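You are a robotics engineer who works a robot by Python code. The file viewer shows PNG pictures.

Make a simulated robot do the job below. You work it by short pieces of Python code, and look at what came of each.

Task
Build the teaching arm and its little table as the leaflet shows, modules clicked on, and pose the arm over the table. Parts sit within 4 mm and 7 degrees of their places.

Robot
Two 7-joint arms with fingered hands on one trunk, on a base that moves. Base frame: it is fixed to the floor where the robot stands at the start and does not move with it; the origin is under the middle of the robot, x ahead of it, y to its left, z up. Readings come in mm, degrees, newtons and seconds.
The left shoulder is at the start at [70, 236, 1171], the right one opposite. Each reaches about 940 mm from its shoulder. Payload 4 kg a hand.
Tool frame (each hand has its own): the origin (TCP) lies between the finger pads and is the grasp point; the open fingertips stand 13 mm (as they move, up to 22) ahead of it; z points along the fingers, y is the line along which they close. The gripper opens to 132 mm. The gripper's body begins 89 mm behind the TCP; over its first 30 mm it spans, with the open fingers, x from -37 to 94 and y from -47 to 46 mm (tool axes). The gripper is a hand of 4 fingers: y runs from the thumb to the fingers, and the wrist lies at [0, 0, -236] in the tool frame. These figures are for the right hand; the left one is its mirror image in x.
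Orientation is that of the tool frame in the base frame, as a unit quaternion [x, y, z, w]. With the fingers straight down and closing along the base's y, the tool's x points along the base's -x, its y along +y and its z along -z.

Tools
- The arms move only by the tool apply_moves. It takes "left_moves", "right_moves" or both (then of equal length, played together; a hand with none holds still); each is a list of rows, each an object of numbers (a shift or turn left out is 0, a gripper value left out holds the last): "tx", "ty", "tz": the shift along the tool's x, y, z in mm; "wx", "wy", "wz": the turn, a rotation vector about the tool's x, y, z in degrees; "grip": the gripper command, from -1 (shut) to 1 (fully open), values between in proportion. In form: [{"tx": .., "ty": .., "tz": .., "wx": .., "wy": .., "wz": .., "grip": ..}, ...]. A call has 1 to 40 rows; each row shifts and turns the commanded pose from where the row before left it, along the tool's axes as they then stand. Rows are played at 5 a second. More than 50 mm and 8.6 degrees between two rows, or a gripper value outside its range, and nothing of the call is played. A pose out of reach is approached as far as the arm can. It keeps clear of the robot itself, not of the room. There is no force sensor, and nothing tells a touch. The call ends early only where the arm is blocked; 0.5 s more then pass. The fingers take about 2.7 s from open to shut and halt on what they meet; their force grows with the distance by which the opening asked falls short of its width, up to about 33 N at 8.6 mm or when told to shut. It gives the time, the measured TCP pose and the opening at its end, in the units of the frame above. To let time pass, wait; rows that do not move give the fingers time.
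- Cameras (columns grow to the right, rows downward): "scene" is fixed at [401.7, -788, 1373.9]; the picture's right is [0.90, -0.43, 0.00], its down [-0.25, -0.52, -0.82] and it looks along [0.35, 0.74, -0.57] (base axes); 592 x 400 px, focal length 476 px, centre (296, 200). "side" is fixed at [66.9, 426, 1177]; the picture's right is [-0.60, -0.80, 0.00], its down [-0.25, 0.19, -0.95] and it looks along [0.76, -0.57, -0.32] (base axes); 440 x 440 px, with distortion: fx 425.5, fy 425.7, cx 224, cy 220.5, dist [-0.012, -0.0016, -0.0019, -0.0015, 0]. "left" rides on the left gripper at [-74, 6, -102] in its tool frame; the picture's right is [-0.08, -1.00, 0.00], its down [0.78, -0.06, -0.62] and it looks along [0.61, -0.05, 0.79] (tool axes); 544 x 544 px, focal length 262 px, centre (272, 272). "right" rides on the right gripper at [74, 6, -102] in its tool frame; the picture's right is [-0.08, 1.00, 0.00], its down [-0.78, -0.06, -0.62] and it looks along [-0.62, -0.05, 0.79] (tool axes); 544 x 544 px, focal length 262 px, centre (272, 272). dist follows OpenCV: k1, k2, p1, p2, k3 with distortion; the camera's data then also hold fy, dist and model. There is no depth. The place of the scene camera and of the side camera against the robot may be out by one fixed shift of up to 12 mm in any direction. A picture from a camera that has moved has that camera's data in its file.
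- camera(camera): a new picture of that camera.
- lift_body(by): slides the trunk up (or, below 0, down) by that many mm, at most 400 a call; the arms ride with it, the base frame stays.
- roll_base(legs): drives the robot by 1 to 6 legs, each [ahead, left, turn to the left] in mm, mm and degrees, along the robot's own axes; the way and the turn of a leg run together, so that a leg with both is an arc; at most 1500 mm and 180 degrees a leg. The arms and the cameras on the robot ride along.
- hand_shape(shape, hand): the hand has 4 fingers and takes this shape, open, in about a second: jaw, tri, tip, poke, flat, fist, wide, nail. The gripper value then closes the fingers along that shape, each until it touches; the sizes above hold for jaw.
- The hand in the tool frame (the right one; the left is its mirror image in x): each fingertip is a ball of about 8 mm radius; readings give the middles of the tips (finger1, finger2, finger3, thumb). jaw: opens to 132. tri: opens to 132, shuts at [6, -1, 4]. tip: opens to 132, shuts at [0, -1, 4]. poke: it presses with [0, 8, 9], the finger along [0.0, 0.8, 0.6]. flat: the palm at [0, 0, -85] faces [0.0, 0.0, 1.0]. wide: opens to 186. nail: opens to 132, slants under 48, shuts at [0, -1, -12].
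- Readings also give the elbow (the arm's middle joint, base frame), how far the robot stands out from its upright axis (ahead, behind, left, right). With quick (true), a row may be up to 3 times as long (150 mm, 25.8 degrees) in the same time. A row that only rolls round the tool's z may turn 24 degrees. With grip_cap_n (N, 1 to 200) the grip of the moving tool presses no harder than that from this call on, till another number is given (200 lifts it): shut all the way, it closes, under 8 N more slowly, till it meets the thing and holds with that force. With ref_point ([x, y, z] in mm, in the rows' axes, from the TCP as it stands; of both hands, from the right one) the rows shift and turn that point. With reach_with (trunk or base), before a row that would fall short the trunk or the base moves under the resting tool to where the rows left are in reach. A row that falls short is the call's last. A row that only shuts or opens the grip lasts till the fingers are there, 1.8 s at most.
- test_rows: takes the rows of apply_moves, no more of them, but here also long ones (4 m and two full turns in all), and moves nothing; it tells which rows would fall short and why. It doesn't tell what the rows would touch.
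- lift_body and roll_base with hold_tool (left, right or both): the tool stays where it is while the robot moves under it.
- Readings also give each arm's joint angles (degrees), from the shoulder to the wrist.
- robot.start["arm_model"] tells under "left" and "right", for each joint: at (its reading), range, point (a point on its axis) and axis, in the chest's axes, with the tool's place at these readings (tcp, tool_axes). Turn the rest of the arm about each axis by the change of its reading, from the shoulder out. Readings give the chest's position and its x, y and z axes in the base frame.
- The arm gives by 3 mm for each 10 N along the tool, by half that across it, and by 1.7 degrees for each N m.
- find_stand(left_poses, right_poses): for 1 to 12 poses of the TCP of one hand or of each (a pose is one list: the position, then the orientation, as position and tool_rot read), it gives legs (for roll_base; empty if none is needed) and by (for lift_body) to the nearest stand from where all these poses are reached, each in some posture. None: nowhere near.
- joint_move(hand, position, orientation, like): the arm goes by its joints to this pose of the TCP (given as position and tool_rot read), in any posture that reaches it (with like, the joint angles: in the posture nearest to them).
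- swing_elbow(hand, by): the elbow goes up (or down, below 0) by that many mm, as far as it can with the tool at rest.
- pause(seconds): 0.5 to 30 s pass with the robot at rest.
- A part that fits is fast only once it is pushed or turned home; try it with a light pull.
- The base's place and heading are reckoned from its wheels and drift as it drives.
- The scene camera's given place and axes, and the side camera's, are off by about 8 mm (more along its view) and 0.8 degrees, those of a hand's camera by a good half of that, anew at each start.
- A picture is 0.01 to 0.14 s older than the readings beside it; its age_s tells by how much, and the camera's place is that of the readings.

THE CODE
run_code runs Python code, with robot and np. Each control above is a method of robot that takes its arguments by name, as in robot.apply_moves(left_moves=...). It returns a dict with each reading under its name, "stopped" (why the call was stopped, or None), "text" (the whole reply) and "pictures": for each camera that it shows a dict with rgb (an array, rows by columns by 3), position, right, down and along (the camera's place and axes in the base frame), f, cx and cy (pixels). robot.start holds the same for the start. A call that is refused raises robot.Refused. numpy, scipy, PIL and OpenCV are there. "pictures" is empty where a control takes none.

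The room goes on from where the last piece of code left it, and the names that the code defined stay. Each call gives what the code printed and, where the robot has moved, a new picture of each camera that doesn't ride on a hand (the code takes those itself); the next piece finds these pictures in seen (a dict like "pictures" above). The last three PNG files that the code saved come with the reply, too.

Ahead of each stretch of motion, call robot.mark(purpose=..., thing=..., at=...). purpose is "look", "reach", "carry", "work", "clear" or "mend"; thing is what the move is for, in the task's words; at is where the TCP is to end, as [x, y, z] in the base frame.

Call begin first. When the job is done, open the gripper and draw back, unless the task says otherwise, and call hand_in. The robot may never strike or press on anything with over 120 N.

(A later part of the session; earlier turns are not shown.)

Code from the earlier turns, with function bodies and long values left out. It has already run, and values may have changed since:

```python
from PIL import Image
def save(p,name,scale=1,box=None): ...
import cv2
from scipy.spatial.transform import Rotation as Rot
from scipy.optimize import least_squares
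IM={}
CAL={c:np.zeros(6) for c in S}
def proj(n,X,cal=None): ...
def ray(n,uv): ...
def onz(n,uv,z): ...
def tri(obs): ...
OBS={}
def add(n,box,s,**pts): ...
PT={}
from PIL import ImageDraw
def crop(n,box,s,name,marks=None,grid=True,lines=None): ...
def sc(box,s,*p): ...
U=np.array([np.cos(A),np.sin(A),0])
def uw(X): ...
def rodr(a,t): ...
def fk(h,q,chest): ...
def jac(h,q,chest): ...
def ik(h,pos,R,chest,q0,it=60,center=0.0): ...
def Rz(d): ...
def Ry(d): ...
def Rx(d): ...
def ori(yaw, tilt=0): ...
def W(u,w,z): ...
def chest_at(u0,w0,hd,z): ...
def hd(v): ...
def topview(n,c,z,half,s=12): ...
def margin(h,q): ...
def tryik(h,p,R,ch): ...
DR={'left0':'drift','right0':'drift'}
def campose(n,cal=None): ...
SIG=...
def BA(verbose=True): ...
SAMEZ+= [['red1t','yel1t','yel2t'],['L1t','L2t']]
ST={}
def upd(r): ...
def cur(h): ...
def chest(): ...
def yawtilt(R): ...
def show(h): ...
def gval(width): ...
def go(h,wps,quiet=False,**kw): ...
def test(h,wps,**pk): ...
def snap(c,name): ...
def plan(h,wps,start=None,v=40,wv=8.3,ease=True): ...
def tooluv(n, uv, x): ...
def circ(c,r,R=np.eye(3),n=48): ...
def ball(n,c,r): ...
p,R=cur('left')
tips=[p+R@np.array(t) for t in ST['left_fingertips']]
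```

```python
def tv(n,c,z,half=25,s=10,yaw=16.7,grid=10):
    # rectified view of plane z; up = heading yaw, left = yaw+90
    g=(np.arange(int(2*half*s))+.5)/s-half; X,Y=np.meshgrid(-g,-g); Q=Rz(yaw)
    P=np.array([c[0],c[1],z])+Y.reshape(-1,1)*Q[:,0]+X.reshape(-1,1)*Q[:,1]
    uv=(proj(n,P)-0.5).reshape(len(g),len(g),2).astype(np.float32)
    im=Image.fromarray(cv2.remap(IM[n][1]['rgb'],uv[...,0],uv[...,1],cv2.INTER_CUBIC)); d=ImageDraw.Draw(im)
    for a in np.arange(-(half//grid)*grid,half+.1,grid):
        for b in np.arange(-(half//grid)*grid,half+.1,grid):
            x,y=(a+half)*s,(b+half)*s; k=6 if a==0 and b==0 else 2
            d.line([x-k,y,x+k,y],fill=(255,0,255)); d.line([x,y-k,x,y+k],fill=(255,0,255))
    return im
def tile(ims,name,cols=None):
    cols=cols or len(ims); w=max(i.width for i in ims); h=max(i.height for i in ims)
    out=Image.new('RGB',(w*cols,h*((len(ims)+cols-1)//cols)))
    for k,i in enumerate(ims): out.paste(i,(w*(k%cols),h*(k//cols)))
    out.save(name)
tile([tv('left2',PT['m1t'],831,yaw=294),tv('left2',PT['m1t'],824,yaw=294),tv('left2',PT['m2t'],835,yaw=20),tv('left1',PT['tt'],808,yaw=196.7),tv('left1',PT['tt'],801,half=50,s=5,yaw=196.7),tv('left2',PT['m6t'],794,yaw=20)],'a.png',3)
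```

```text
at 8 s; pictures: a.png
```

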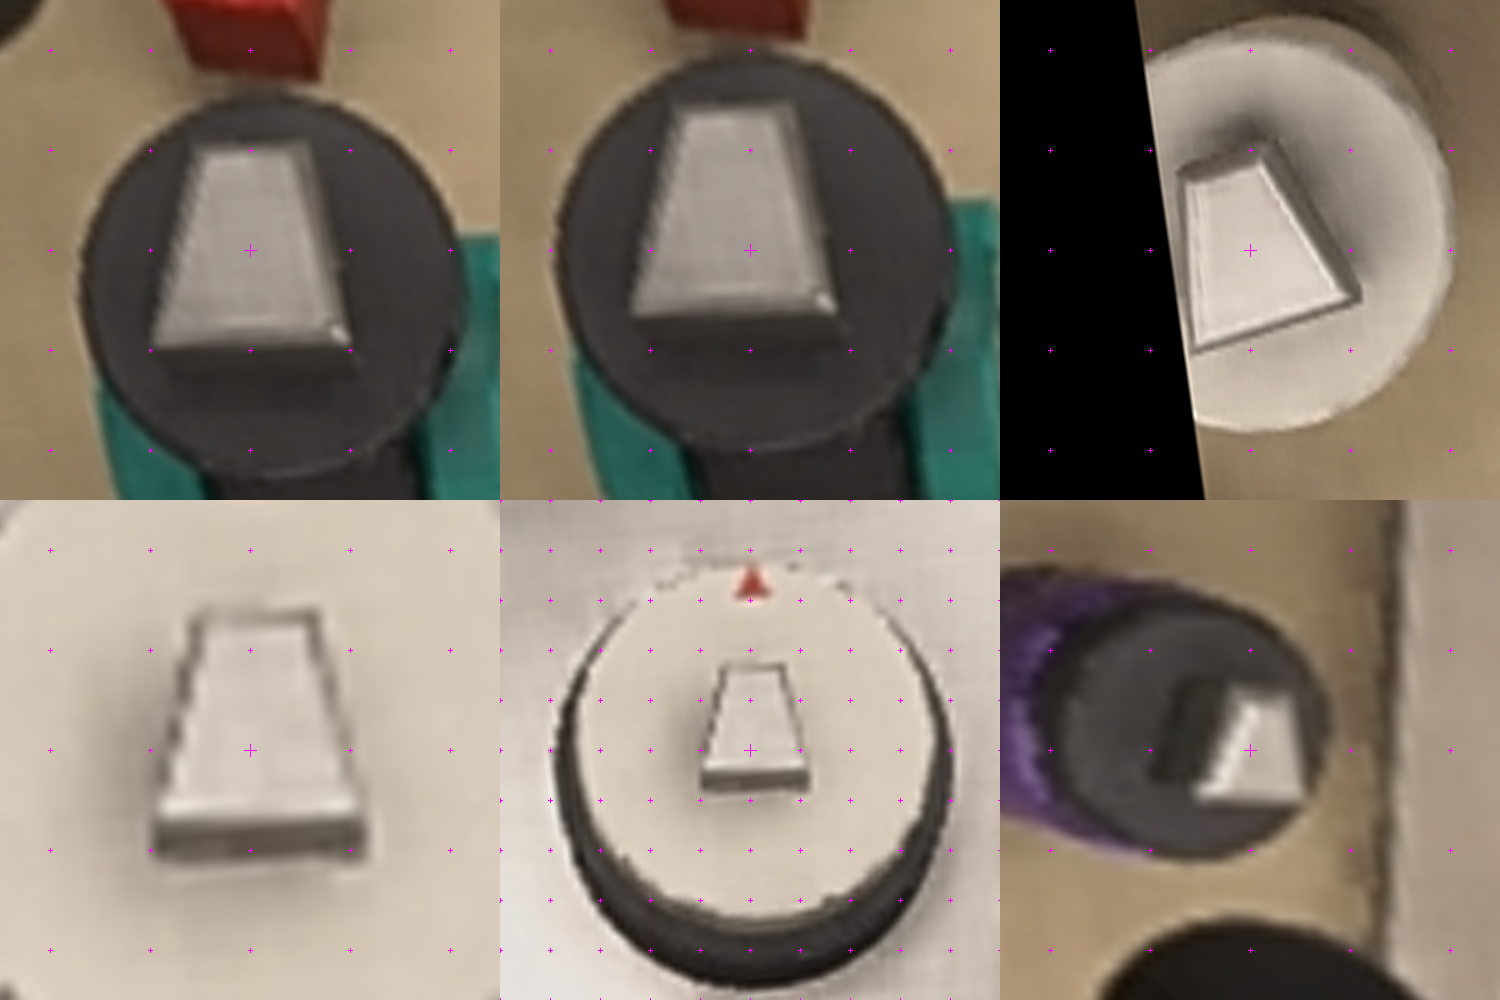

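```python
m1=PT['m1t'].copy(); m1[:2]+=(Rz(294.5)@[0,-0.5,0])[:2]
go('left',[([m1[0],m1[1],855],ori(114.5),gval(66)),([m1[0],m1[1],797],None,None,25)])
snap('left','left3'); snap('side','side3'); crop('left3',(122,122,422,422),3.5,'l.png'); crop('side3',(50,170,160,290),8,'a.png')
```

```text
left t 9.3 stopped None uw [ 927.9 -143.7  796.2] yaw/tilt/roll [114.34, -0.16, -0.38] w 65.3 
  q [95.5, 2.1, -127.6, 43.2, -65.9, 30.1, -37.3] elbow [ 651.3  -48.9 1184.7] chest z 1169.2 
  tips [[-22.8, 40.8, 5.2], [0.5, 41.3, 5.2], [23.0, 41.0, 5.2], [0.7, -41.8, 3.2]]
at 9 s; pictures: scene, side, l.png, a.png
```

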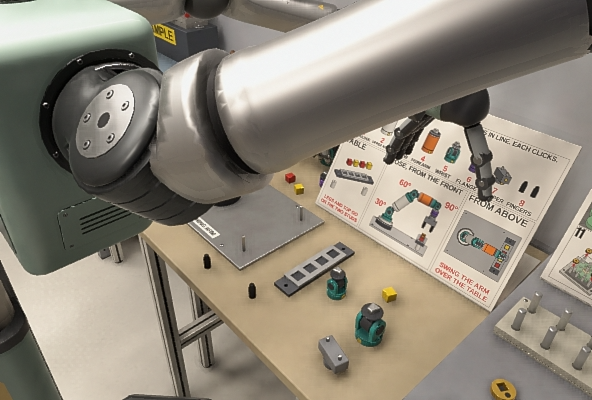

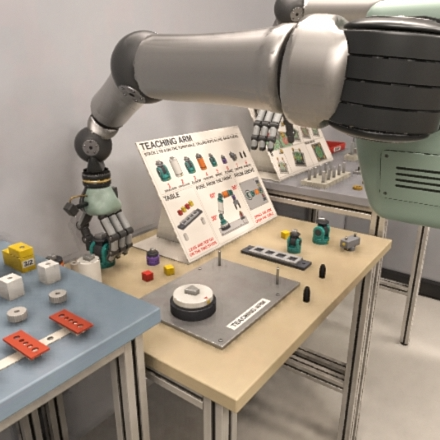

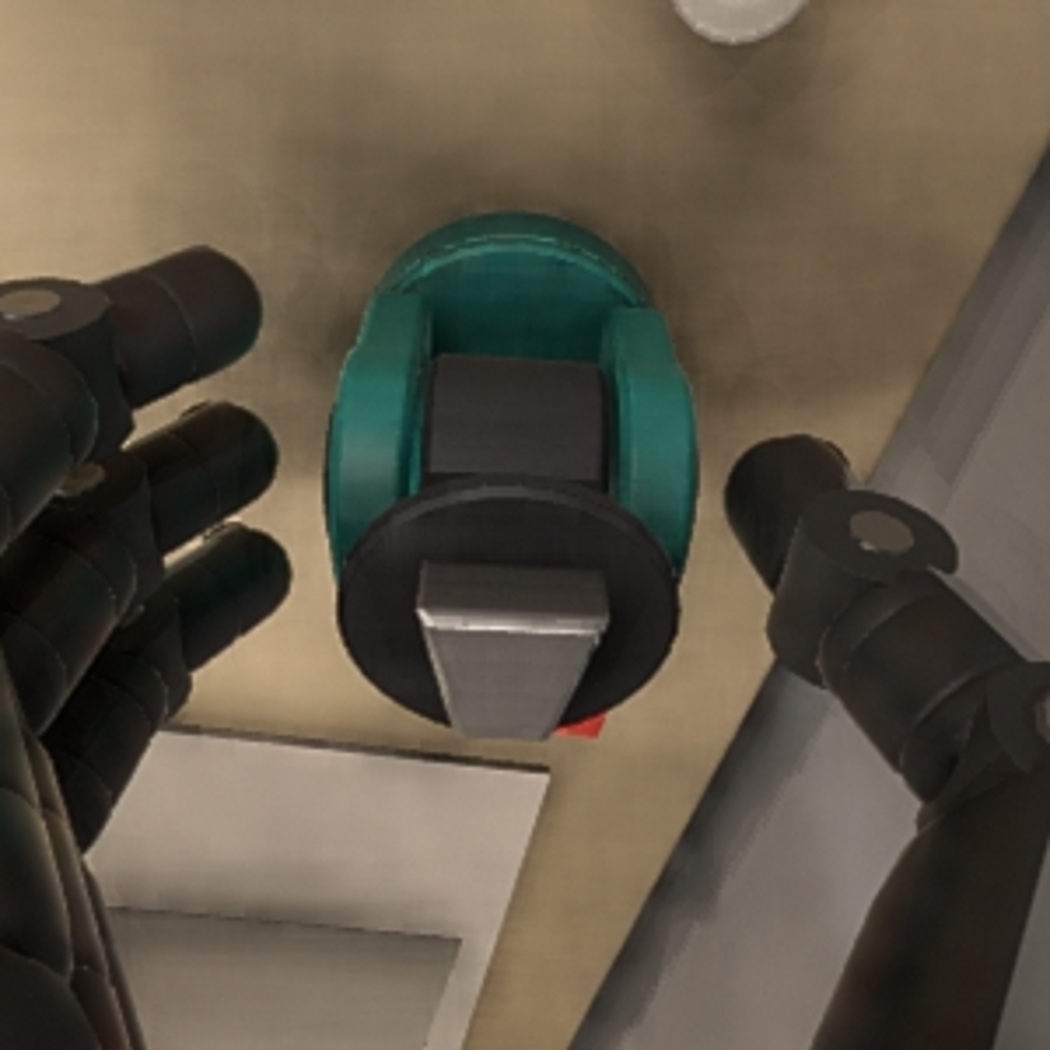

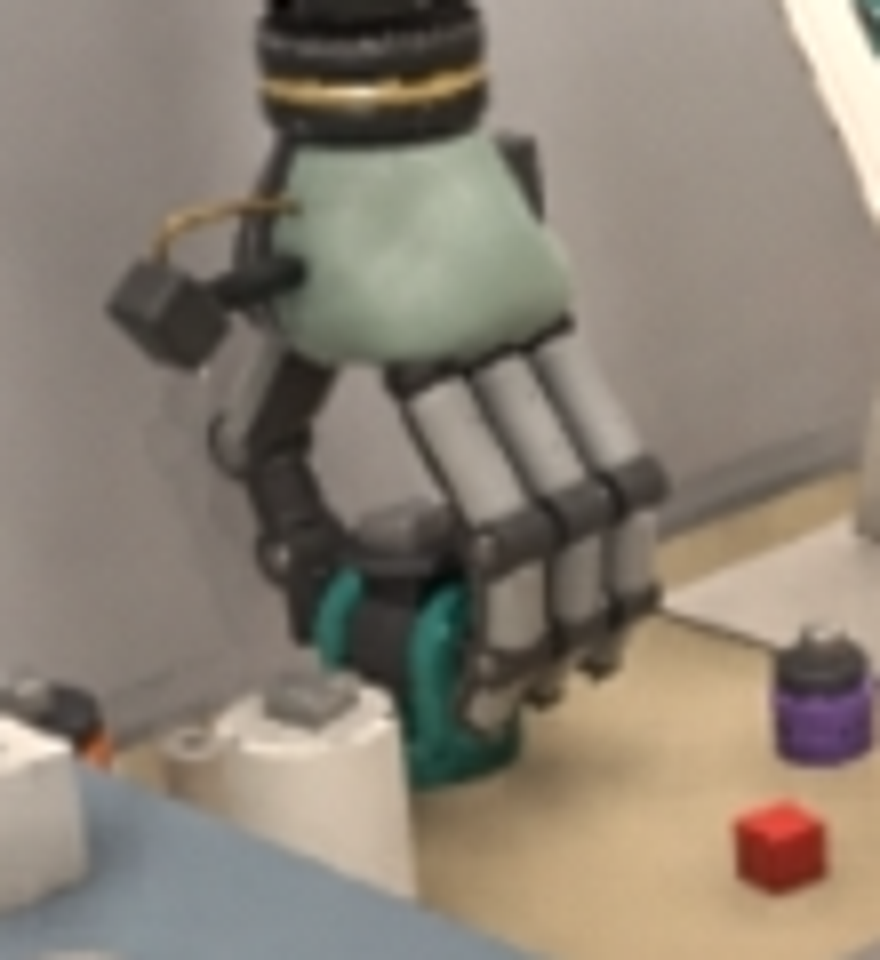

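```python
from scipy.ndimage import map_coordinates, gaussian_filter
def seg(a,b,n=8,m=0.12): 
    s=np.linspace(m,1-m,n)[:,None]; return np.array(a,float)*(1-s)+np.array(b,float)*s
def arc(r,z,a0=0,a1=360,n=40,c=(0,0)):
    a=np.radians(np.linspace(a0,a1,n)); return np.stack([c[0]+r*np.cos(a),c[1]+r*np.sin(a),np.full(n,float(z))],1)
def trap(L,z,a=None,b=None):
    a=L if a is None else a; b=0.6*L if b is None else b
    return np.array([[-L,-a,z],[L,-b,z],[L,b,z],[-L,a,z],[-L,-a,z]],float)
def edge_pts(n,curves,rng=2.5,thr=4):
    p=IM[n][1]
    if '_f' not in p: p['_f']=gaussian_filter(np.sqrt(p['rgb'].astype(float)/255)*255,(0.5,0.5,0))
    f=p['_f']; out=[]
    ss=np.arange(-rng-0.5,rng+0.51,0.25)
    for C in curves:
        uv=proj(n,C); t=np.gradient(uv,axis=0); t/=np.linalg.norm(t,axis=1)[:,None]+1e-9; nn=np.stack([-t[:,1],t[:,0]],1)
        prof=0
        for o in (-1,0,1):
            Q=uv[:,None]+nn[:,None]*ss[None,:,None]+o*t[:,None]-0.5
            prof=prof+np.stack([map_coordinates(f[...,c],[Q[...,1],Q[...,0]],order=1,mode='nearest') for c in range(3)],-1)/3
        g=np.linalg.norm(prof[:,4:]-prof[:,:-4],axis=2); s=ss[2:-2]
        k=np.argmax(g*np.exp(-(s/(1.6*rng))**2),1); gm=g[np.arange(len(k)),k]
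        kk=np.clip(k,1,len(s)-2); i=np.arange(len(k)); a,b,c=g[i,kk-1],g[i,kk],g[i,kk+1]
        d=s[kk]+0.25*np.clip(0.5*(a-c)/(a-2*b+c-1e-9),-1,1)
        ok=(gm>thr)&(k>0)&(k<len(s)-1)&(uv.min(1)>2)&(uv[:,0]<f.shape[1]-2)&(uv[:,1]<f.shape[0]-2)
        out.append((uv+nn*d[:,None],nn,ok*np.minimum(gm/20,1)**.5))
    return out
def fit(model,x0,names,sig,rngs=(3,2,1.5,1.2),verbose=True):
    """model(x,n)-> list of world curves for image n"""
    x0=np.array(x0,float); x=x0.copy(); sig=np.array(sig,float)
    for rg in rngs:
        E={n:edge_pts(n,model(x,n),rg) for n in names}
        def f(y):
            r=[(y-x0)/sig*0.5]
            for n in names:
                for C,(q,nn,w) in zip(model(y,n),E[n]): r.append(((proj(n,C)-q)*nn).sum(1)*w)
            return np.concatenate(r)
        s=least_squares(f,x,loss='soft_l1',f_scale=0.3,x_scale=sig); x=s.x
    if verbose:
        sd=np.sqrt(np.diag(np.linalg.inv(s.jac.T@s.jac)))*0.5
        print('fit',np.round(x,2).tolist(),'sd',np.round(sd,2).tolist(),'rms',round(float(np.sqrt(np.mean(s.fun**2))),2))
    return x
def place(curves,pos,R): return [np.array(pos)+C@R.T for C in curves]
def over(n,curves,s=6,pad=12,name=None):
    uv=np.vstack([proj(n,C) for C in curves]); lo=np.floor(uv.min(0)-pad).astype(int); hi=np.ceil(uv.max(0)+pad).astype(int)
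    s=min(s,900/max(hi-lo))
    return crop(n,(*lo,*hi),s,name,lines=curves)
def cheek(y,r,zh,a0=-5,a1=185):
    a=np.radians(np.linspace(a0,a1,24)); return np.stack([r*np.cos(a),np.full(24,y),zh+r*np.sin(a)],1)
def m1model(x,n):
    pos=[x[0],x[1],x[2]]; R=Rz(x[3]); Rd,Rb,H,yo,L=x[4:9]
    T=trap(L,H+6); B=trap(L,H)
    cs=[arc(Rd,H,40,320) if n=='left3' else arc(Rd,H),arc(Rb,0,125,235),seg(T[3],T[4]),seg(T[0],T[1]),seg(T[2],T[3]),cheek(yo,16,34,90,180),cheek(-yo,16,34,90,180)][:5 if n=='left2' else 7]
    return place(cs,pos,R)
x=fit(m1model,[m1[0],m1[1],760,294.5,20,24,64,23,10],['left2','left3'],[5,5,5,5,2,2,3,2,1])
tile([over(n,m1model(x,n)) for n in ['left2','left3']],'a.png')
p,R=cur('left'); print('in tool',R.T@(np.array([x[0],x[1],x[2]+34])-p))
```

```text
fit [930.88, 128.66, 762.97, 292.34, 19.79, 23.92, 62.14, 22.81, 9.5] sd [0.15, 0.22, 0.61, 0.57, 0.1, 0.2, 0.5, 0.12, 0.1] rms 0.45
in tool [ 0.6 -0.6 -0.8]
at 9 s; pictures: a.png
```

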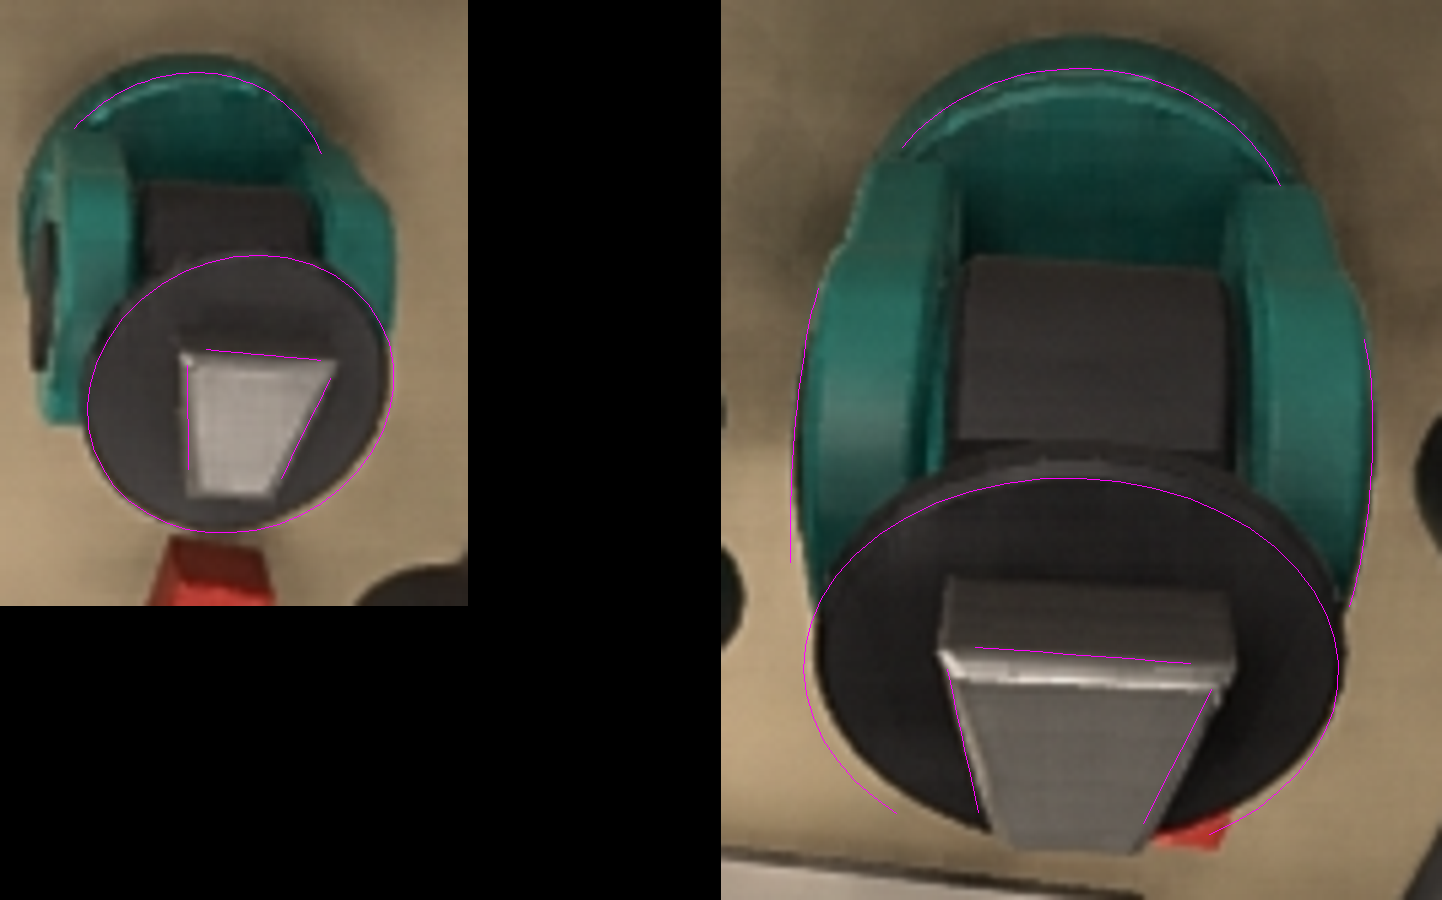

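```python
for n in ['tmp','left2','left3']:
    pic=IM[n][1]; p,R=pic['tool']; Rc=np.array([pic['right'],pic['down'],pic['along']]).T
    print(n,np.round(R.T@(pic['position']-p),2).tolist(),np.round(Rot.from_matrix(R.T@Rc).as_euler('xyz',degrees=True),2).tolist())
add('left3',(122,122),3.5,k1a=(418,610),k1b=(609,614))
add('left2',(260,90),6,k1a=(311,729),k1b=(470,738))
add('left3',(122,122),3.5,footc=(550,771)); add('left2',(100,150),3.5,footc=(737,451)); add('side2',(40,100),5,footc=(458,727))
SAMEZ.append(['k1a','k1b'])
BA(['k1a','k1b','footc','m1t'])
def m1model(x,n):
    pos=[x[0],x[1],x[2]]; R=Rz(x[3]); Rd,Rb,H,yo,L,hs=x[4:10]
    T=trap(L,H+hs); B=trap(L,H)
    if n=='left2': cs=[arc(Rd,H,-100,100),arc(Rb,0,125,250),seg(T[3],T[4])]
    else: cs=[arc(Rd,H,40,100),arc(Rd,H,-40,-100),arc(Rb,0,135,225),seg(T[3],T[4]),seg(B[3],B[4]),seg(T[0],T[1]),seg(T[2],T[3]),cheek(yo,16,34,100,180),cheek(-yo,16,34,100,180)]
    return place(cs,pos,R)
x=fit(m1model,[PT['m1t'][0],PT['m1t'][1],760,294.5,19.5,26,63,23,10,5.5],['left2','left3'],[5,5,.5,5,2,2,3,2,1,1],rngs=(5,3,2,1.5))
tile([over(n,m1model(x,n)) for n in ['left2','left3']],'a.png')
p,R=cur('left'); print('in tool',R.T@(np.array([x[0],x[1],x[2]+34])-p))
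```

```text
tmp [-72.98, 5.52, -102.59] [-37.94, 0.03, -94.41]
left2 [-73.51, 6.91, -102.27] [-38.22, 0.05, -94.42]
left3 [-72.19, 5.73, -101.85] [-38.17, -0.14, -94.52]
m1t [930.8 127.9 830.8] [ 928.3 -145.   830.8] {'scene0': 0.5, 'side0': 0.4, 'left2': 0.1}
k1a [918.1 132.1 830.1] [ 917.4 -137.3  830.1] {'left3': 0.3, 'left2': 0.5}
k1b [936.4 140.8 829.9] [ 937.3 -134.2  829.9] {'left3': 0.2, 'left2': 0.5}
footc [993.2  31.3 758. ] [ 960.3 -255.4  758. ] {'left3': 0.2, 'left2': 0.3, 'side2': 0.5}
scene [-1.13, -4.5, 4.63, -0.19, -0.01, -1.08]
side [-2.14, 6.71, -23.14, -0.67, -0.19, -0.36]
left [2.99, -0.38, -3.61, 0.02, -0.11, 0.38]
right [-0.89, 2.34, 8.07, 0.05, -0.78, -0.01]
drift [-5.53, 8.95, -0.46, -0.01, 0.03, 0.48]
fit [931.32, 127.52, 758.07, 295.33, 20.29, 26.64, 63.66, 23.64, 9.84, 9.16] sd [0.09, 0.15, 0.68, 0.4, 0.07, 0.2, 0.64, 0.13, 0.08, 0.16] rms 0.4
in tool [ 1.8 -0.5  4.1]
at 9 s; pictures: a.png
```

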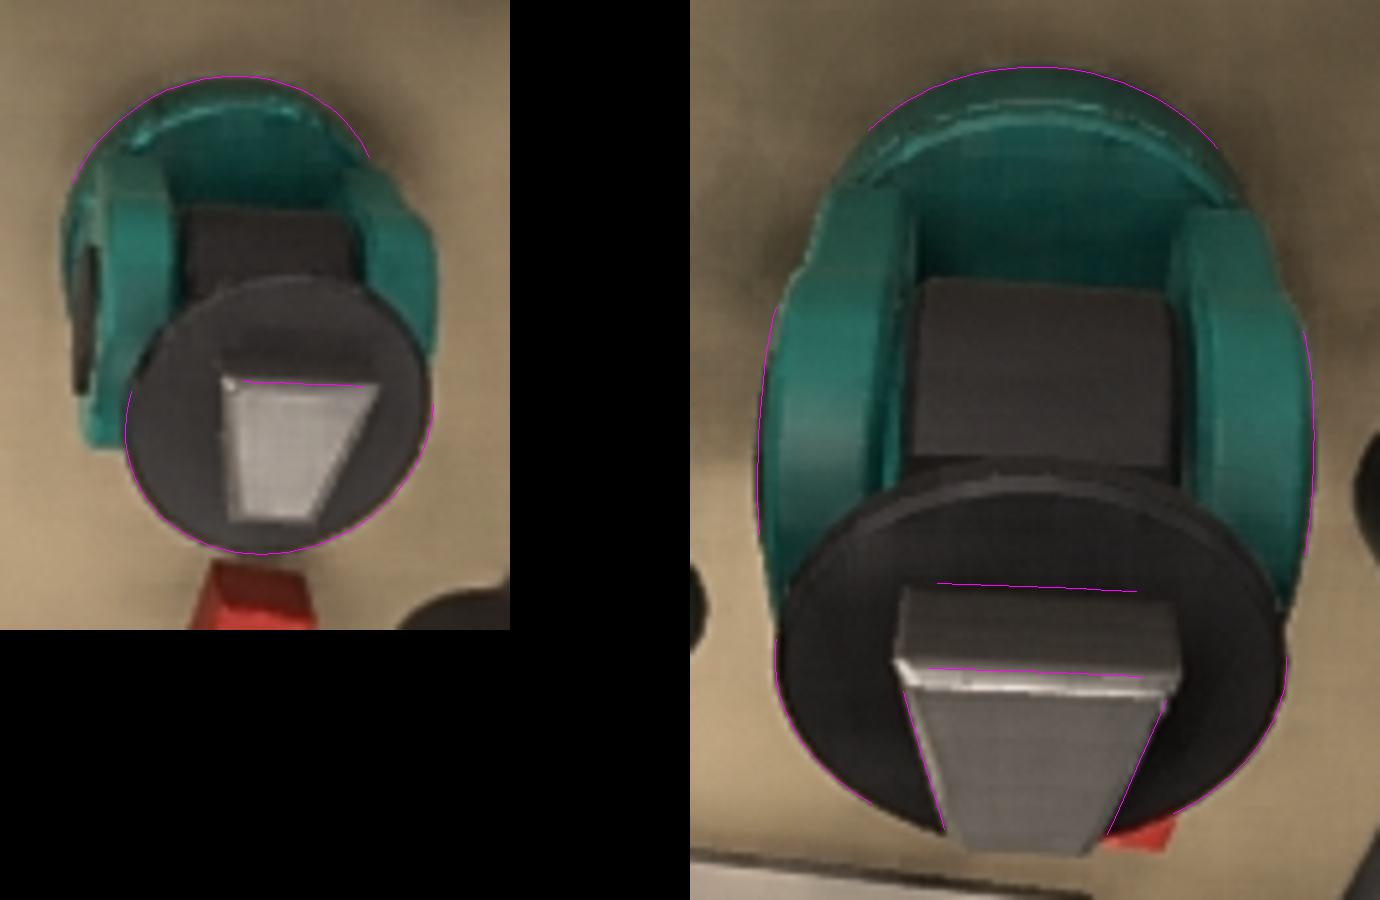

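```python
def match(n1,n2,uv,guess=None,hw=10):
    g1=cv2.cvtColor(IM[n1][1]['rgb'],cv2.COLOR_RGB2GRAY); g2=cv2.cvtColor(IM[n2][1]['rgb'],cv2.COLOR_RGB2GRAY)
    p0=np.float32([[uv-0.5]]); p1=np.float32([[(uv if guess is None else guess)-0.5]])
    q,st,_=cv2.calcOpticalFlowPyrLK(g1,g2,p0,p1,winSize=(2*hw+1,2*hw+1),maxLevel=1,flags=cv2.OPTFLOW_USE_INITIAL_FLOW)
    return q[0,0]+0.5
for k in ['scFL','scFR','cFR','hF','red1t','L1t','ttarrow','gp2','cNL','yel1t']:
    uv=OBS[k]['left1']; X=onz('left1',uv,PT[k][2]); q=match('left1','tmp',uv)
    print(k,np.round(q-uv,2).tolist(),np.round(proj('tmp',X)-uv,2).tolist())
```

```text
scFL [-1.05, 1.9] [-0.63, 1.77]
scFR [-0.94, 1.76] [-0.47, 1.55]
cFR [-0.93, 1.79] [-0.31, 1.49]
hF [-1.06, 1.56] [-0.11, 1.38]
red1t [-1.16, 2.25] [-0.76, 1.91]
L1t [-1.08, 2.24] [-0.85, 2.13]
ttarrow [-0.78, 1.38] [-0.46, 1.43]
gp2 [-0.94, 0.93] [-0.07, 1.08]
cNL [-0.47, 1.03] [-0.25, 1.05]
yel1t [-1.07, 1.77] [-0.64, 1.79]
at 9 s; pictures: none, as the robot has not moved
```

```python
def rel(h,rows,quiet=False,**kw):
    r=upd(robot.apply_moves(**{h+'_moves':rows},**kw))
    if not quiet: show(h)
    return r
rel('left',[dict(tx=1.0,ty=-0.3,grip=gval(56)),dict(grip=gval(35))])
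snap('left','left4'); crop('left4',(122,122,422,422),3.5,'l.png')
```

```text
left t 11.9 stopped None uw [ 927.2 -146.1  797.6] yaw/tilt/roll [114.34, -0.16, -0.38] w 38.5 
  q [95.5, 2.1, -127.5, 43.3, -65.9, 30.0, -37.1] elbow [ 652.6  -51.6 1186.7] chest z 1169.3 
  tips [[-22.7, 27.9, 5.9], [0.5, 28.9, 5.5], [22.8, 18.1, 2.9], [-0.2, -29.2, 3.6]]
at 12 s; pictures: scene, side, l.png
```

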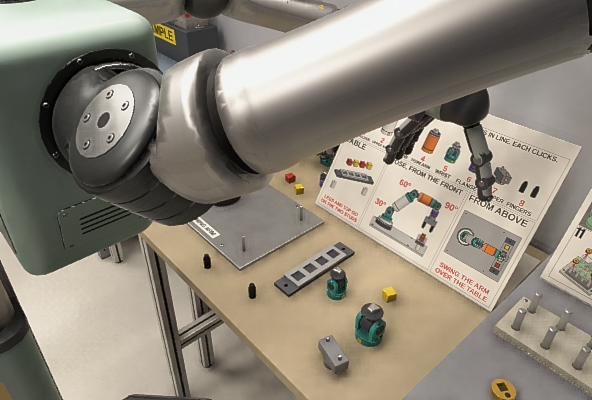

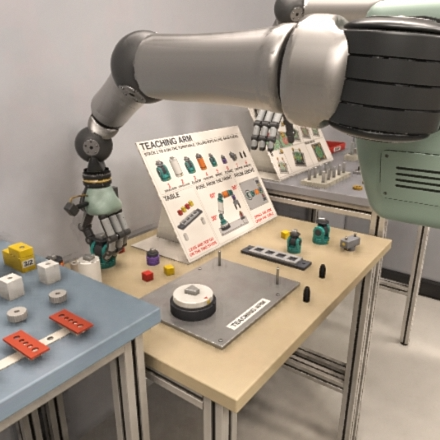

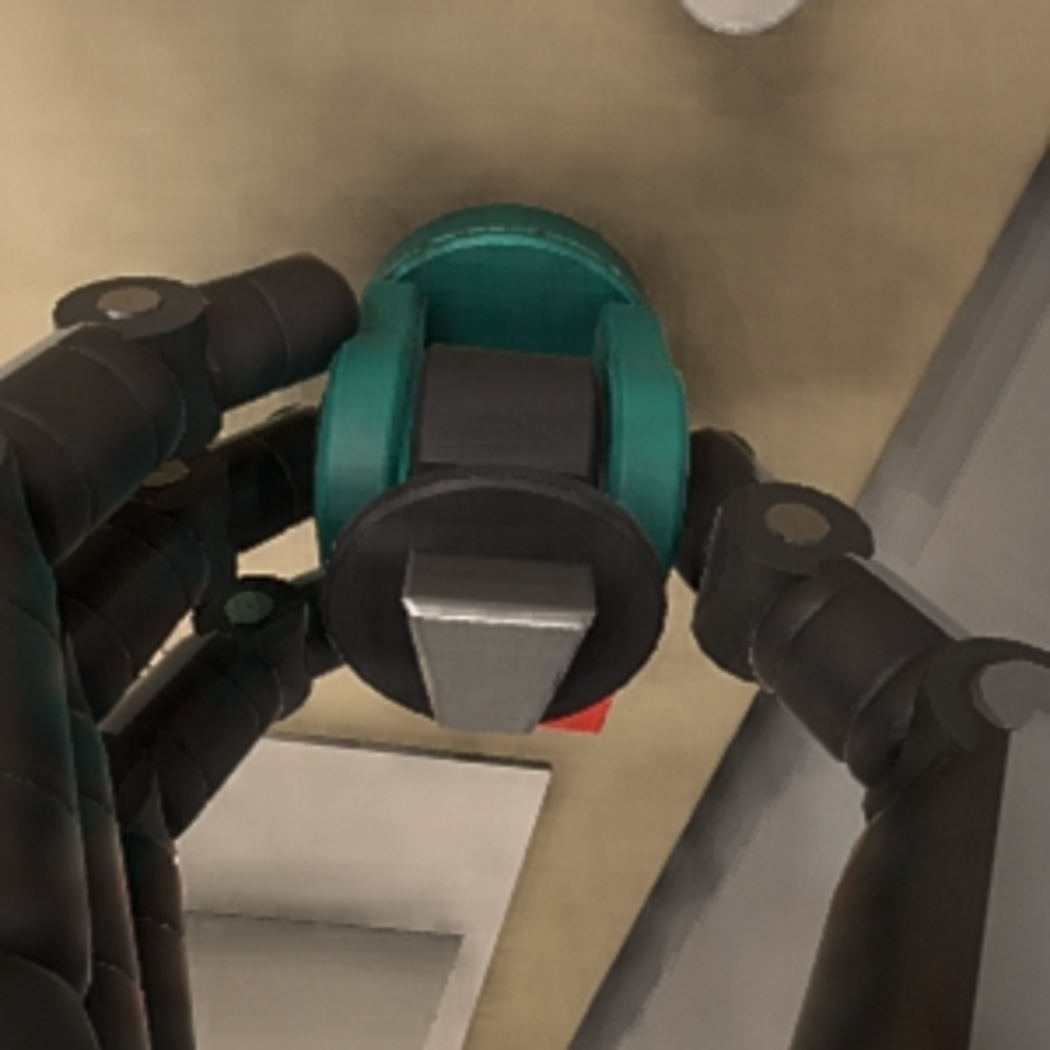

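```python
tt=PT['tt']+Rz(196.7)@[2,-1,0]
robot.mark(purpose="carry",thing="shoulder module",at=[tt[0],tt[1],838])
p,R=cur('left')
go('left',[(p+[0,0,20],None,None,20),(p+[0,0,60]-U*8,None,None),(W(880,-140,895),ori(103),None),([tt[0],tt[1],875],ori(18),None)])
snap('left','left5'); crop('left5',(0,0,544,544),2,'l.png')
```

```text
left t 16.3 stopped None uw [ 627.3 -106.6  876.3] yaw/tilt/roll [18.19, -0.24, -0.08] w 38.2 
  q [123.1, 35.2, -125.8, 133.0, -61.0, 9.7, -87.5] elbow [ 560.8  139.5 1320.1] chest z 1170.1 
  tips [[-22.7, 27.9, 5.9], [0.5, 28.9, 5.5], [22.8, 18.1, 2.9], [-0.2, -29.2, 3.6]]
at 16 s; pictures: scene, side, l.png
```

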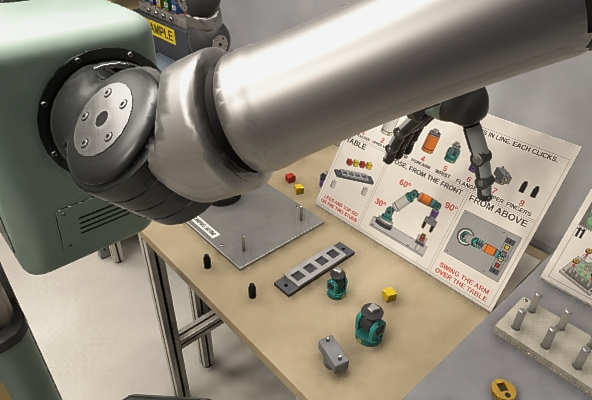

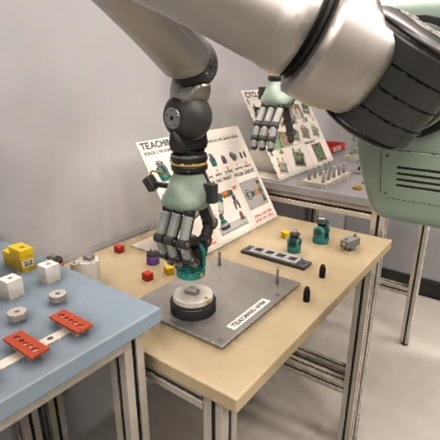

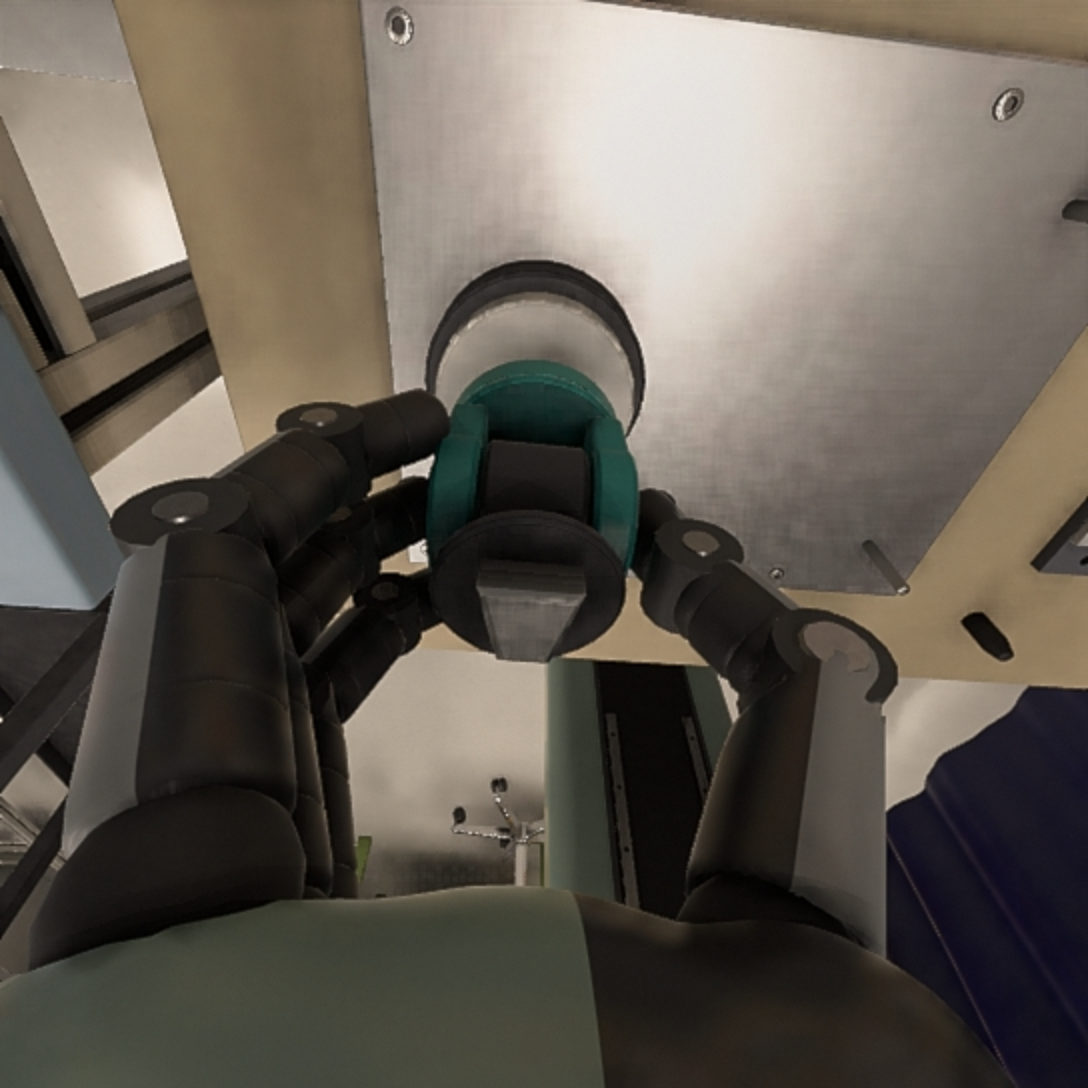

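```python
def campose(n,cal=None):
    cal=cal or CAL
    c,p=IM[n]
    if '_R' not in p:
        R=np.array([p['right'],p['down'],p['along']]).T; Uu,_,Vt=np.linalg.svd(R); p['_R']=Uu@Vt
    R=p['_R']; d=cal[c]+cal.get('@'+n,0)
    t,R=p['position']+R@d[:3], R@Rot.from_rotvec(np.radians(d[3:])).as_matrix()
    if n in DR:
        d=cal[DR[n]]; Q=Rot.from_rotvec(np.radians(d[3:])).as_matrix(); c0=np.array([600,-100,900.])
        t=Q@(t-c0)+c0+d[:3]; R=Q@R
    return t,R
def noisy(*ns):
    for n in ns: CAL.setdefault('@'+n,np.zeros(6)); SIG['@'+n]=[.45,.45,.45,.09,.09,.09]
noisy('left0','right0','left1','right1','left2','left3','left5')
def patches(n,keys,name='a.png',hw=10,s=12,cols=6):
    ims=[]; PATCH.clear()
    for k in keys:
        uv=proj(n,PT[k]); 
        if not(0<uv[0]<IM[n][1]['rgb'].shape[1] and 0<uv[1]<IM[n][1]['rgb'].shape[0]): continue
        b=np.round(uv).astype(int)-hw; im=crop(n,(*b,*(b+2*hw)),s,None,marks=[PT[k]]); ImageDraw.Draw(im).text((3,3),k,fill=(0,0,255))
        i=len(ims); PATCH[k]=(n,b,s,np.array([i%cols,i//cols])*2*hw*s); ims.append(im)
    tile(ims,name,min(cols,len(ims)))
def pick(**pts):
    for k,v in pts.items():
        n,b,s,o=PATCH[k]; OBS.setdefault(k,{})[n]=b+(np.array(v)-o)/s
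PATCH={}
patches('left5',['scFL','scFR','scNR','sNt','sNb','sFb','fAt','cNR'],cols=4)
tile([crop('left4',(200,170,330,340),5,None),crop('left5',(200,170,330,340),5,None)],'b.png')
```

```text
at 16 s; pictures: a.png, b.png
```

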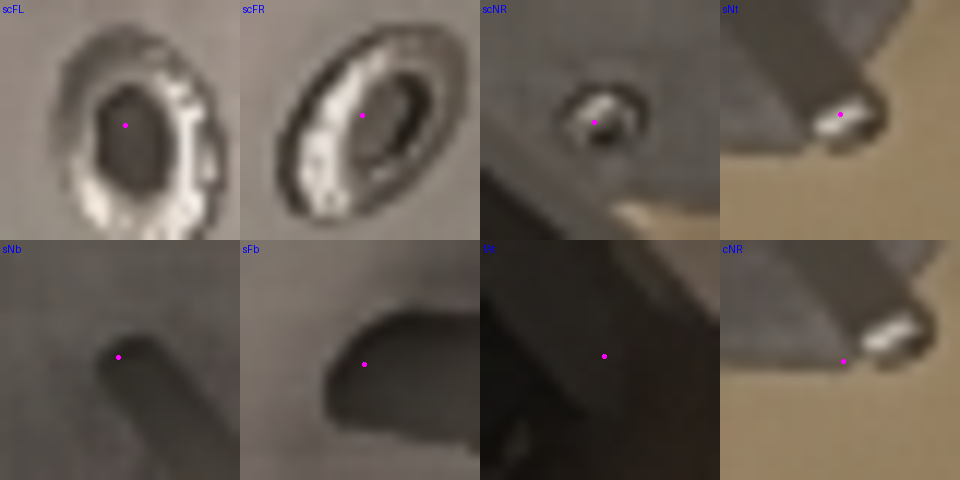

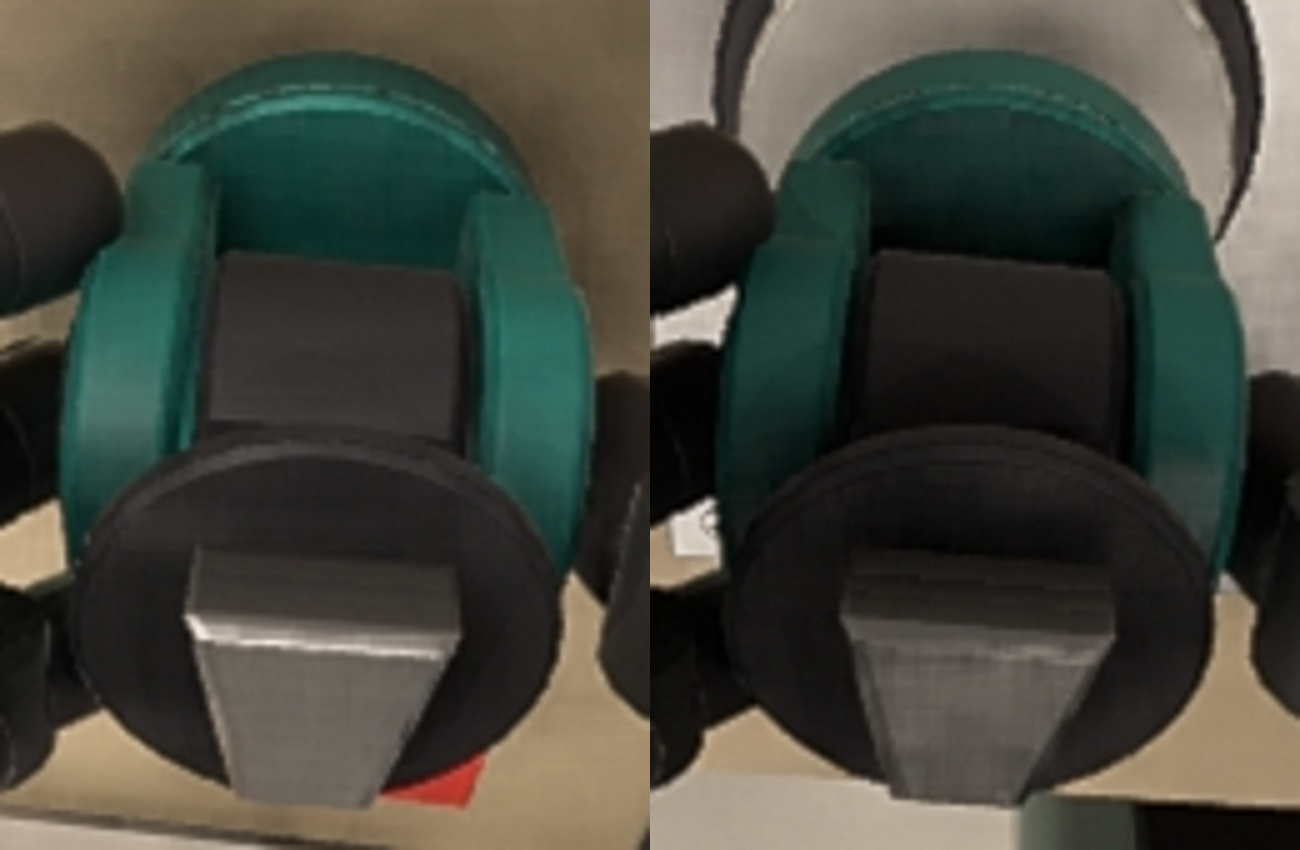

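```python
pick(scFL=(137,142),scFR=(382,122),scNR=(604,120),sNt=(845,117),sNb=(132,368),sFb=(375,372))
BA(['scFL','scFR','scNR','sNt','sFb','cNL'])
def azim(n,c):
    t,_=campose(n); return hd(t-np.array([c[0],c[1],0]))
def ttmodel(x,n):
    cx,cy,zt,zb,Rw,Rb,yaw=x; a=azim(n,(cx,cy)); c=(cx,cy)
    cs=[arc(Rb,zb,a-65,a+65,30,c)]
    if n=='left5': cs+=[arc(Rw,zt,a+75,a+100,8,c),arc(Rw,zt,a-100,a-75,8,c)]
    elif n=='left1': cs+=[arc(Rw,zt,a+80,a+120,10,c),arc(Rw,zt,a-120,a-80,10,c)]
    else: cs+=[arc(Rw,zt,a+100,a+260,30,c)]
    if n=='left1':
        T=trap(10.5,6.5); cs+=place([seg(T[0],T[1]),seg(T[2],T[3]),seg(T[1],T[2],4)],[cx,cy,zt],Rz(yaw))
    return cs
xt=fit(ttmodel,[tt[0],tt[1],801,765,36,41,196.7],['left1','left5','side0','scene0'],[3,3,3,2,2,2,3],rngs=(3,2,1.5))
tile([over(n,ttmodel(xt,n),s=8) for n in ['left1','left5','side0']],'a.png')
M1=dict(Rd=20,Rb=26,H=64,yo=23.3,L=9.9,hs=6.3,rc=16,zh=34)
def jointcurves(M,a=180):
    T=trap(M['L'],M['H']+M['hs']); 
    return [arc(M['Rd'],M['H'],40,100,14),arc(M['Rd'],M['H'],-40,-100,14),arc(M['Rb'],0,140,220,20),seg(T[0],T[1]),seg(T[2],T[3]),cheek(M['yo'],M['rc'],M['zh'],110,175),cheek(-M['yo'],M['rc'],M['zh'],110,175)]
def pose6(x): return np.array(x[:3]),Rot.from_rotvec(np.radians([x[4],x[5],0])).as_matrix()@Rz(x[3])
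def m1b(x,n):
    M=dict(M1,Rd=x[6],Rb=x[7],H=x[8],yo=x[9],L=x[10]); return place(jointcurves(M),*pose6(x))
x4=fit(m1b,[931,128,760,294,0,0,20,26,64,23.3,9.9],['left4'],[3,3,.1,3,.1,.1,1,1,1,1,1],rngs=(5,3,2,1.5))
over('left4',m1b(x4,0),name='b.png')
```

```text
cNL [508.5 101.2 765.7] [516.1 -49.2 765.7] {'scene0': 0.3, 'side0': 0.5, 'left0': 0.2, 'left1': 0.4}
sNt [ 612.1 -115.3  801.1] [ 553.2 -286.3  801.1] {'scene0': 0.2, 'side0': 0.5, 'right0': 0.2, 'left1': 0.2, 'left5': 0.2}
sFb [753.4 -72.1 766.2] [ 700.9 -285.5  766.2] {'scene0': 0.5, 'side0': 0.1, 'right0': 0.5, 'left1': 0.5, 'right1': 0.4, 'left5': 0.1}
scNR [577.1 -84.7 767.2] [ 528.5 -247.   767.2] {'scene0': 0.1, 'side0': 0.3, 'right0': 0.2, 'left0': 0.4, 'left1': 0.4, 'left5': 0.2}
scFR [764.9 -26.9 767.2] [ 724.9 -245.6  767.2] {'scene0': 0.3, 'side0': 0.2, 'left1': 0.4, 'left5': 0.1}
scFL [709.6 152.4 767.2] [723.4 -58.  767.2] {'scene0': 0.4, 'left1': 0.2, 'left2': 0.1, 'left5': 0.1}
scene [-0.67, -4.22, 5.73, -0.15, -0.04, -1.14]
side [-1.4, 6.07, -22.72, -0.7, -0.25, -0.37]
left [2.95, -0.59, -3.81, 0.02, -0.15, 0.26]
right [-1.06, 2.17, 8.2, 0.01, -0.61, 0.02]
drift [-5.35, 8.16, -0.0, 0.01, 0.04, 0.64]
fit [629.97, 77.51, 799.88, 767.5, 35.76, 41.47, 198.48] sd [0.16, 0.09, 0.24, 0.29, 0.13, 0.17, 3.02] rms 0.31
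fit [929.7, 126.76, 760.0, 292.45, 0.03, -0.07, 20.29, 26.64, 62.7, 23.25, 11.05] sd [0.25, 0.54, 0.1, 0.51, 0.12, 0.14, 0.21, 0.54, 0.64, 0.1, 0.16] rms 0.38
at 16 s; pictures: b.png
```

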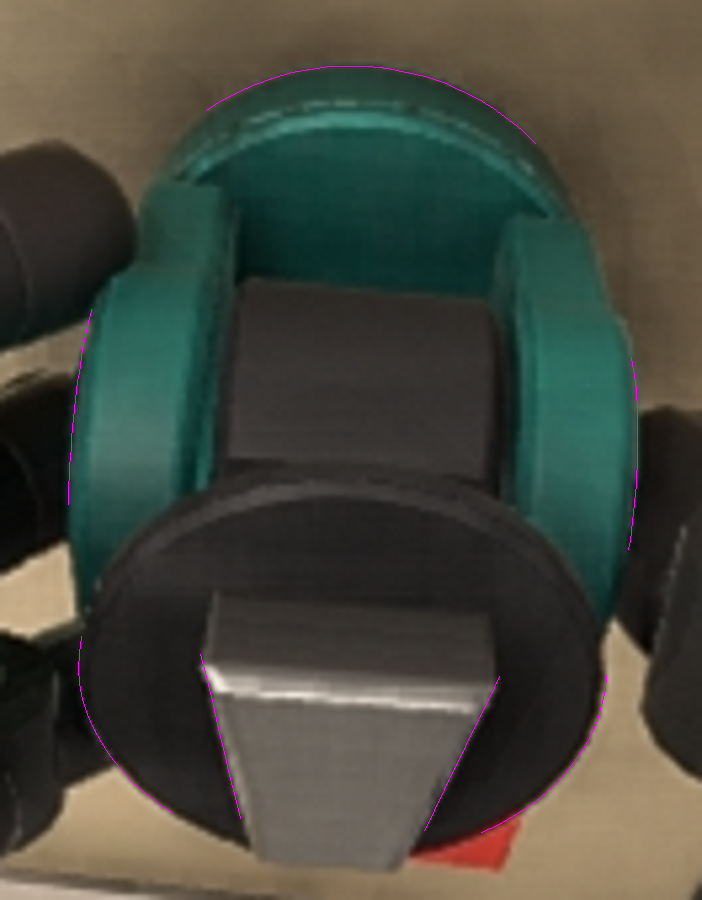

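```python
def m1model(x,n):
    pos=[x[0],x[1],x[2]]; R=Rz(x[3]); Rd,Rb,H,yo,L=x[4:9]
    M=dict(M1,Rd=Rd,Rb=Rb,H=H,yo=yo,L=L)
    if n=='left2': cs=[arc(Rd,H,-100,100),arc(Rb,0,125,255)]
    elif n in('side2','scene0','side0'):
        a=azim(n,pos)-x[3]; cs=[arc(Rd,H,a+70,a+120,6),arc(Rd,H,a-120,a-70,6),arc(Rb,0,a-(30 if n!='scene0' else 70),a+(70 if n!='scene0' else 0),10)]
    else: cs=jointcurves(M)
    return place(cs,pos,R)
x3=fit(m1model,[931,128,760,294.5,20,26.5,63,23.3,11],['left2','left3','side2'],[5,5,1,5,2,2,3,2,1],rngs=(4,3,2,1.5))
M1.update(Rd=x3[4],Rb=x3[5],H=x3[6],yo=x3[7],L=x3[8])
f1=lambda x,n: place(jointcurves(M1),*pose6(x))
x4=fit(f1,[x3[0],x3[1],x3[2],294,0,0],['left4'],[3,3,.1,3,.1,.1],rngs=(5,3,2,1.5))
def transfer(x,na,nb):
    ta,Ra=campose(na); tb,Rb=campose(nb); p,R=pose6(x); Q=Rb@Ra.T; p=Q@(p-ta)+tb; R=Q@R
    z=R[:,2]; rv=np.degrees(np.cross([0,0,1],z)); R2=Rot.from_rotvec(np.radians([rv[0],rv[1],0])).as_matrix().T@R
    return np.array([*p,hd(R2[:,0]),rv[0],rv[1]])
x5=transfer(x4,'left4','left5'); print(np.round(x5,2).tolist())
x5f=fit(f1,x5,['left5'],[.5,.5,.3,1,1,1],rngs=(2,1.5))
snap('side','side5')
tile([over('left5',ttmodel(xt,'left5')+f1(x5f,0),s=4),over('side5',ttmodel(xt,'side5')+place([arc(M1['Rb'],0)],*pose6(x5f)),s=9)],'a.png')
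tile([over(n,m1model(x3,n),s=5) for n in ['left2','left3']],'b.png')
```

```text
fit [930.73, 127.92, 758.64, 295.6, 20.3, 26.48, 63.3, 23.55, 11.06] sd [0.09, 0.15, 0.51, 0.46, 0.09, 0.2, 0.54, 0.1, 0.12] rms 0.35
fit [929.96, 126.63, 758.84, 292.68, 0.6, 0.02] sd [0.11, 0.11, 0.14, 0.47, 0.25, 0.1] rms 0.5
[632.62, 79.01, 837.78, 196.81, 0.17, -0.33]
fit [633.09, 78.76, 837.51, 195.83, 0.3, -0.92] sd [0.1, 0.14, 0.15, 0.51, 0.16, 0.27] rms 0.4
at 16 s; pictures: a.png, b.png
```

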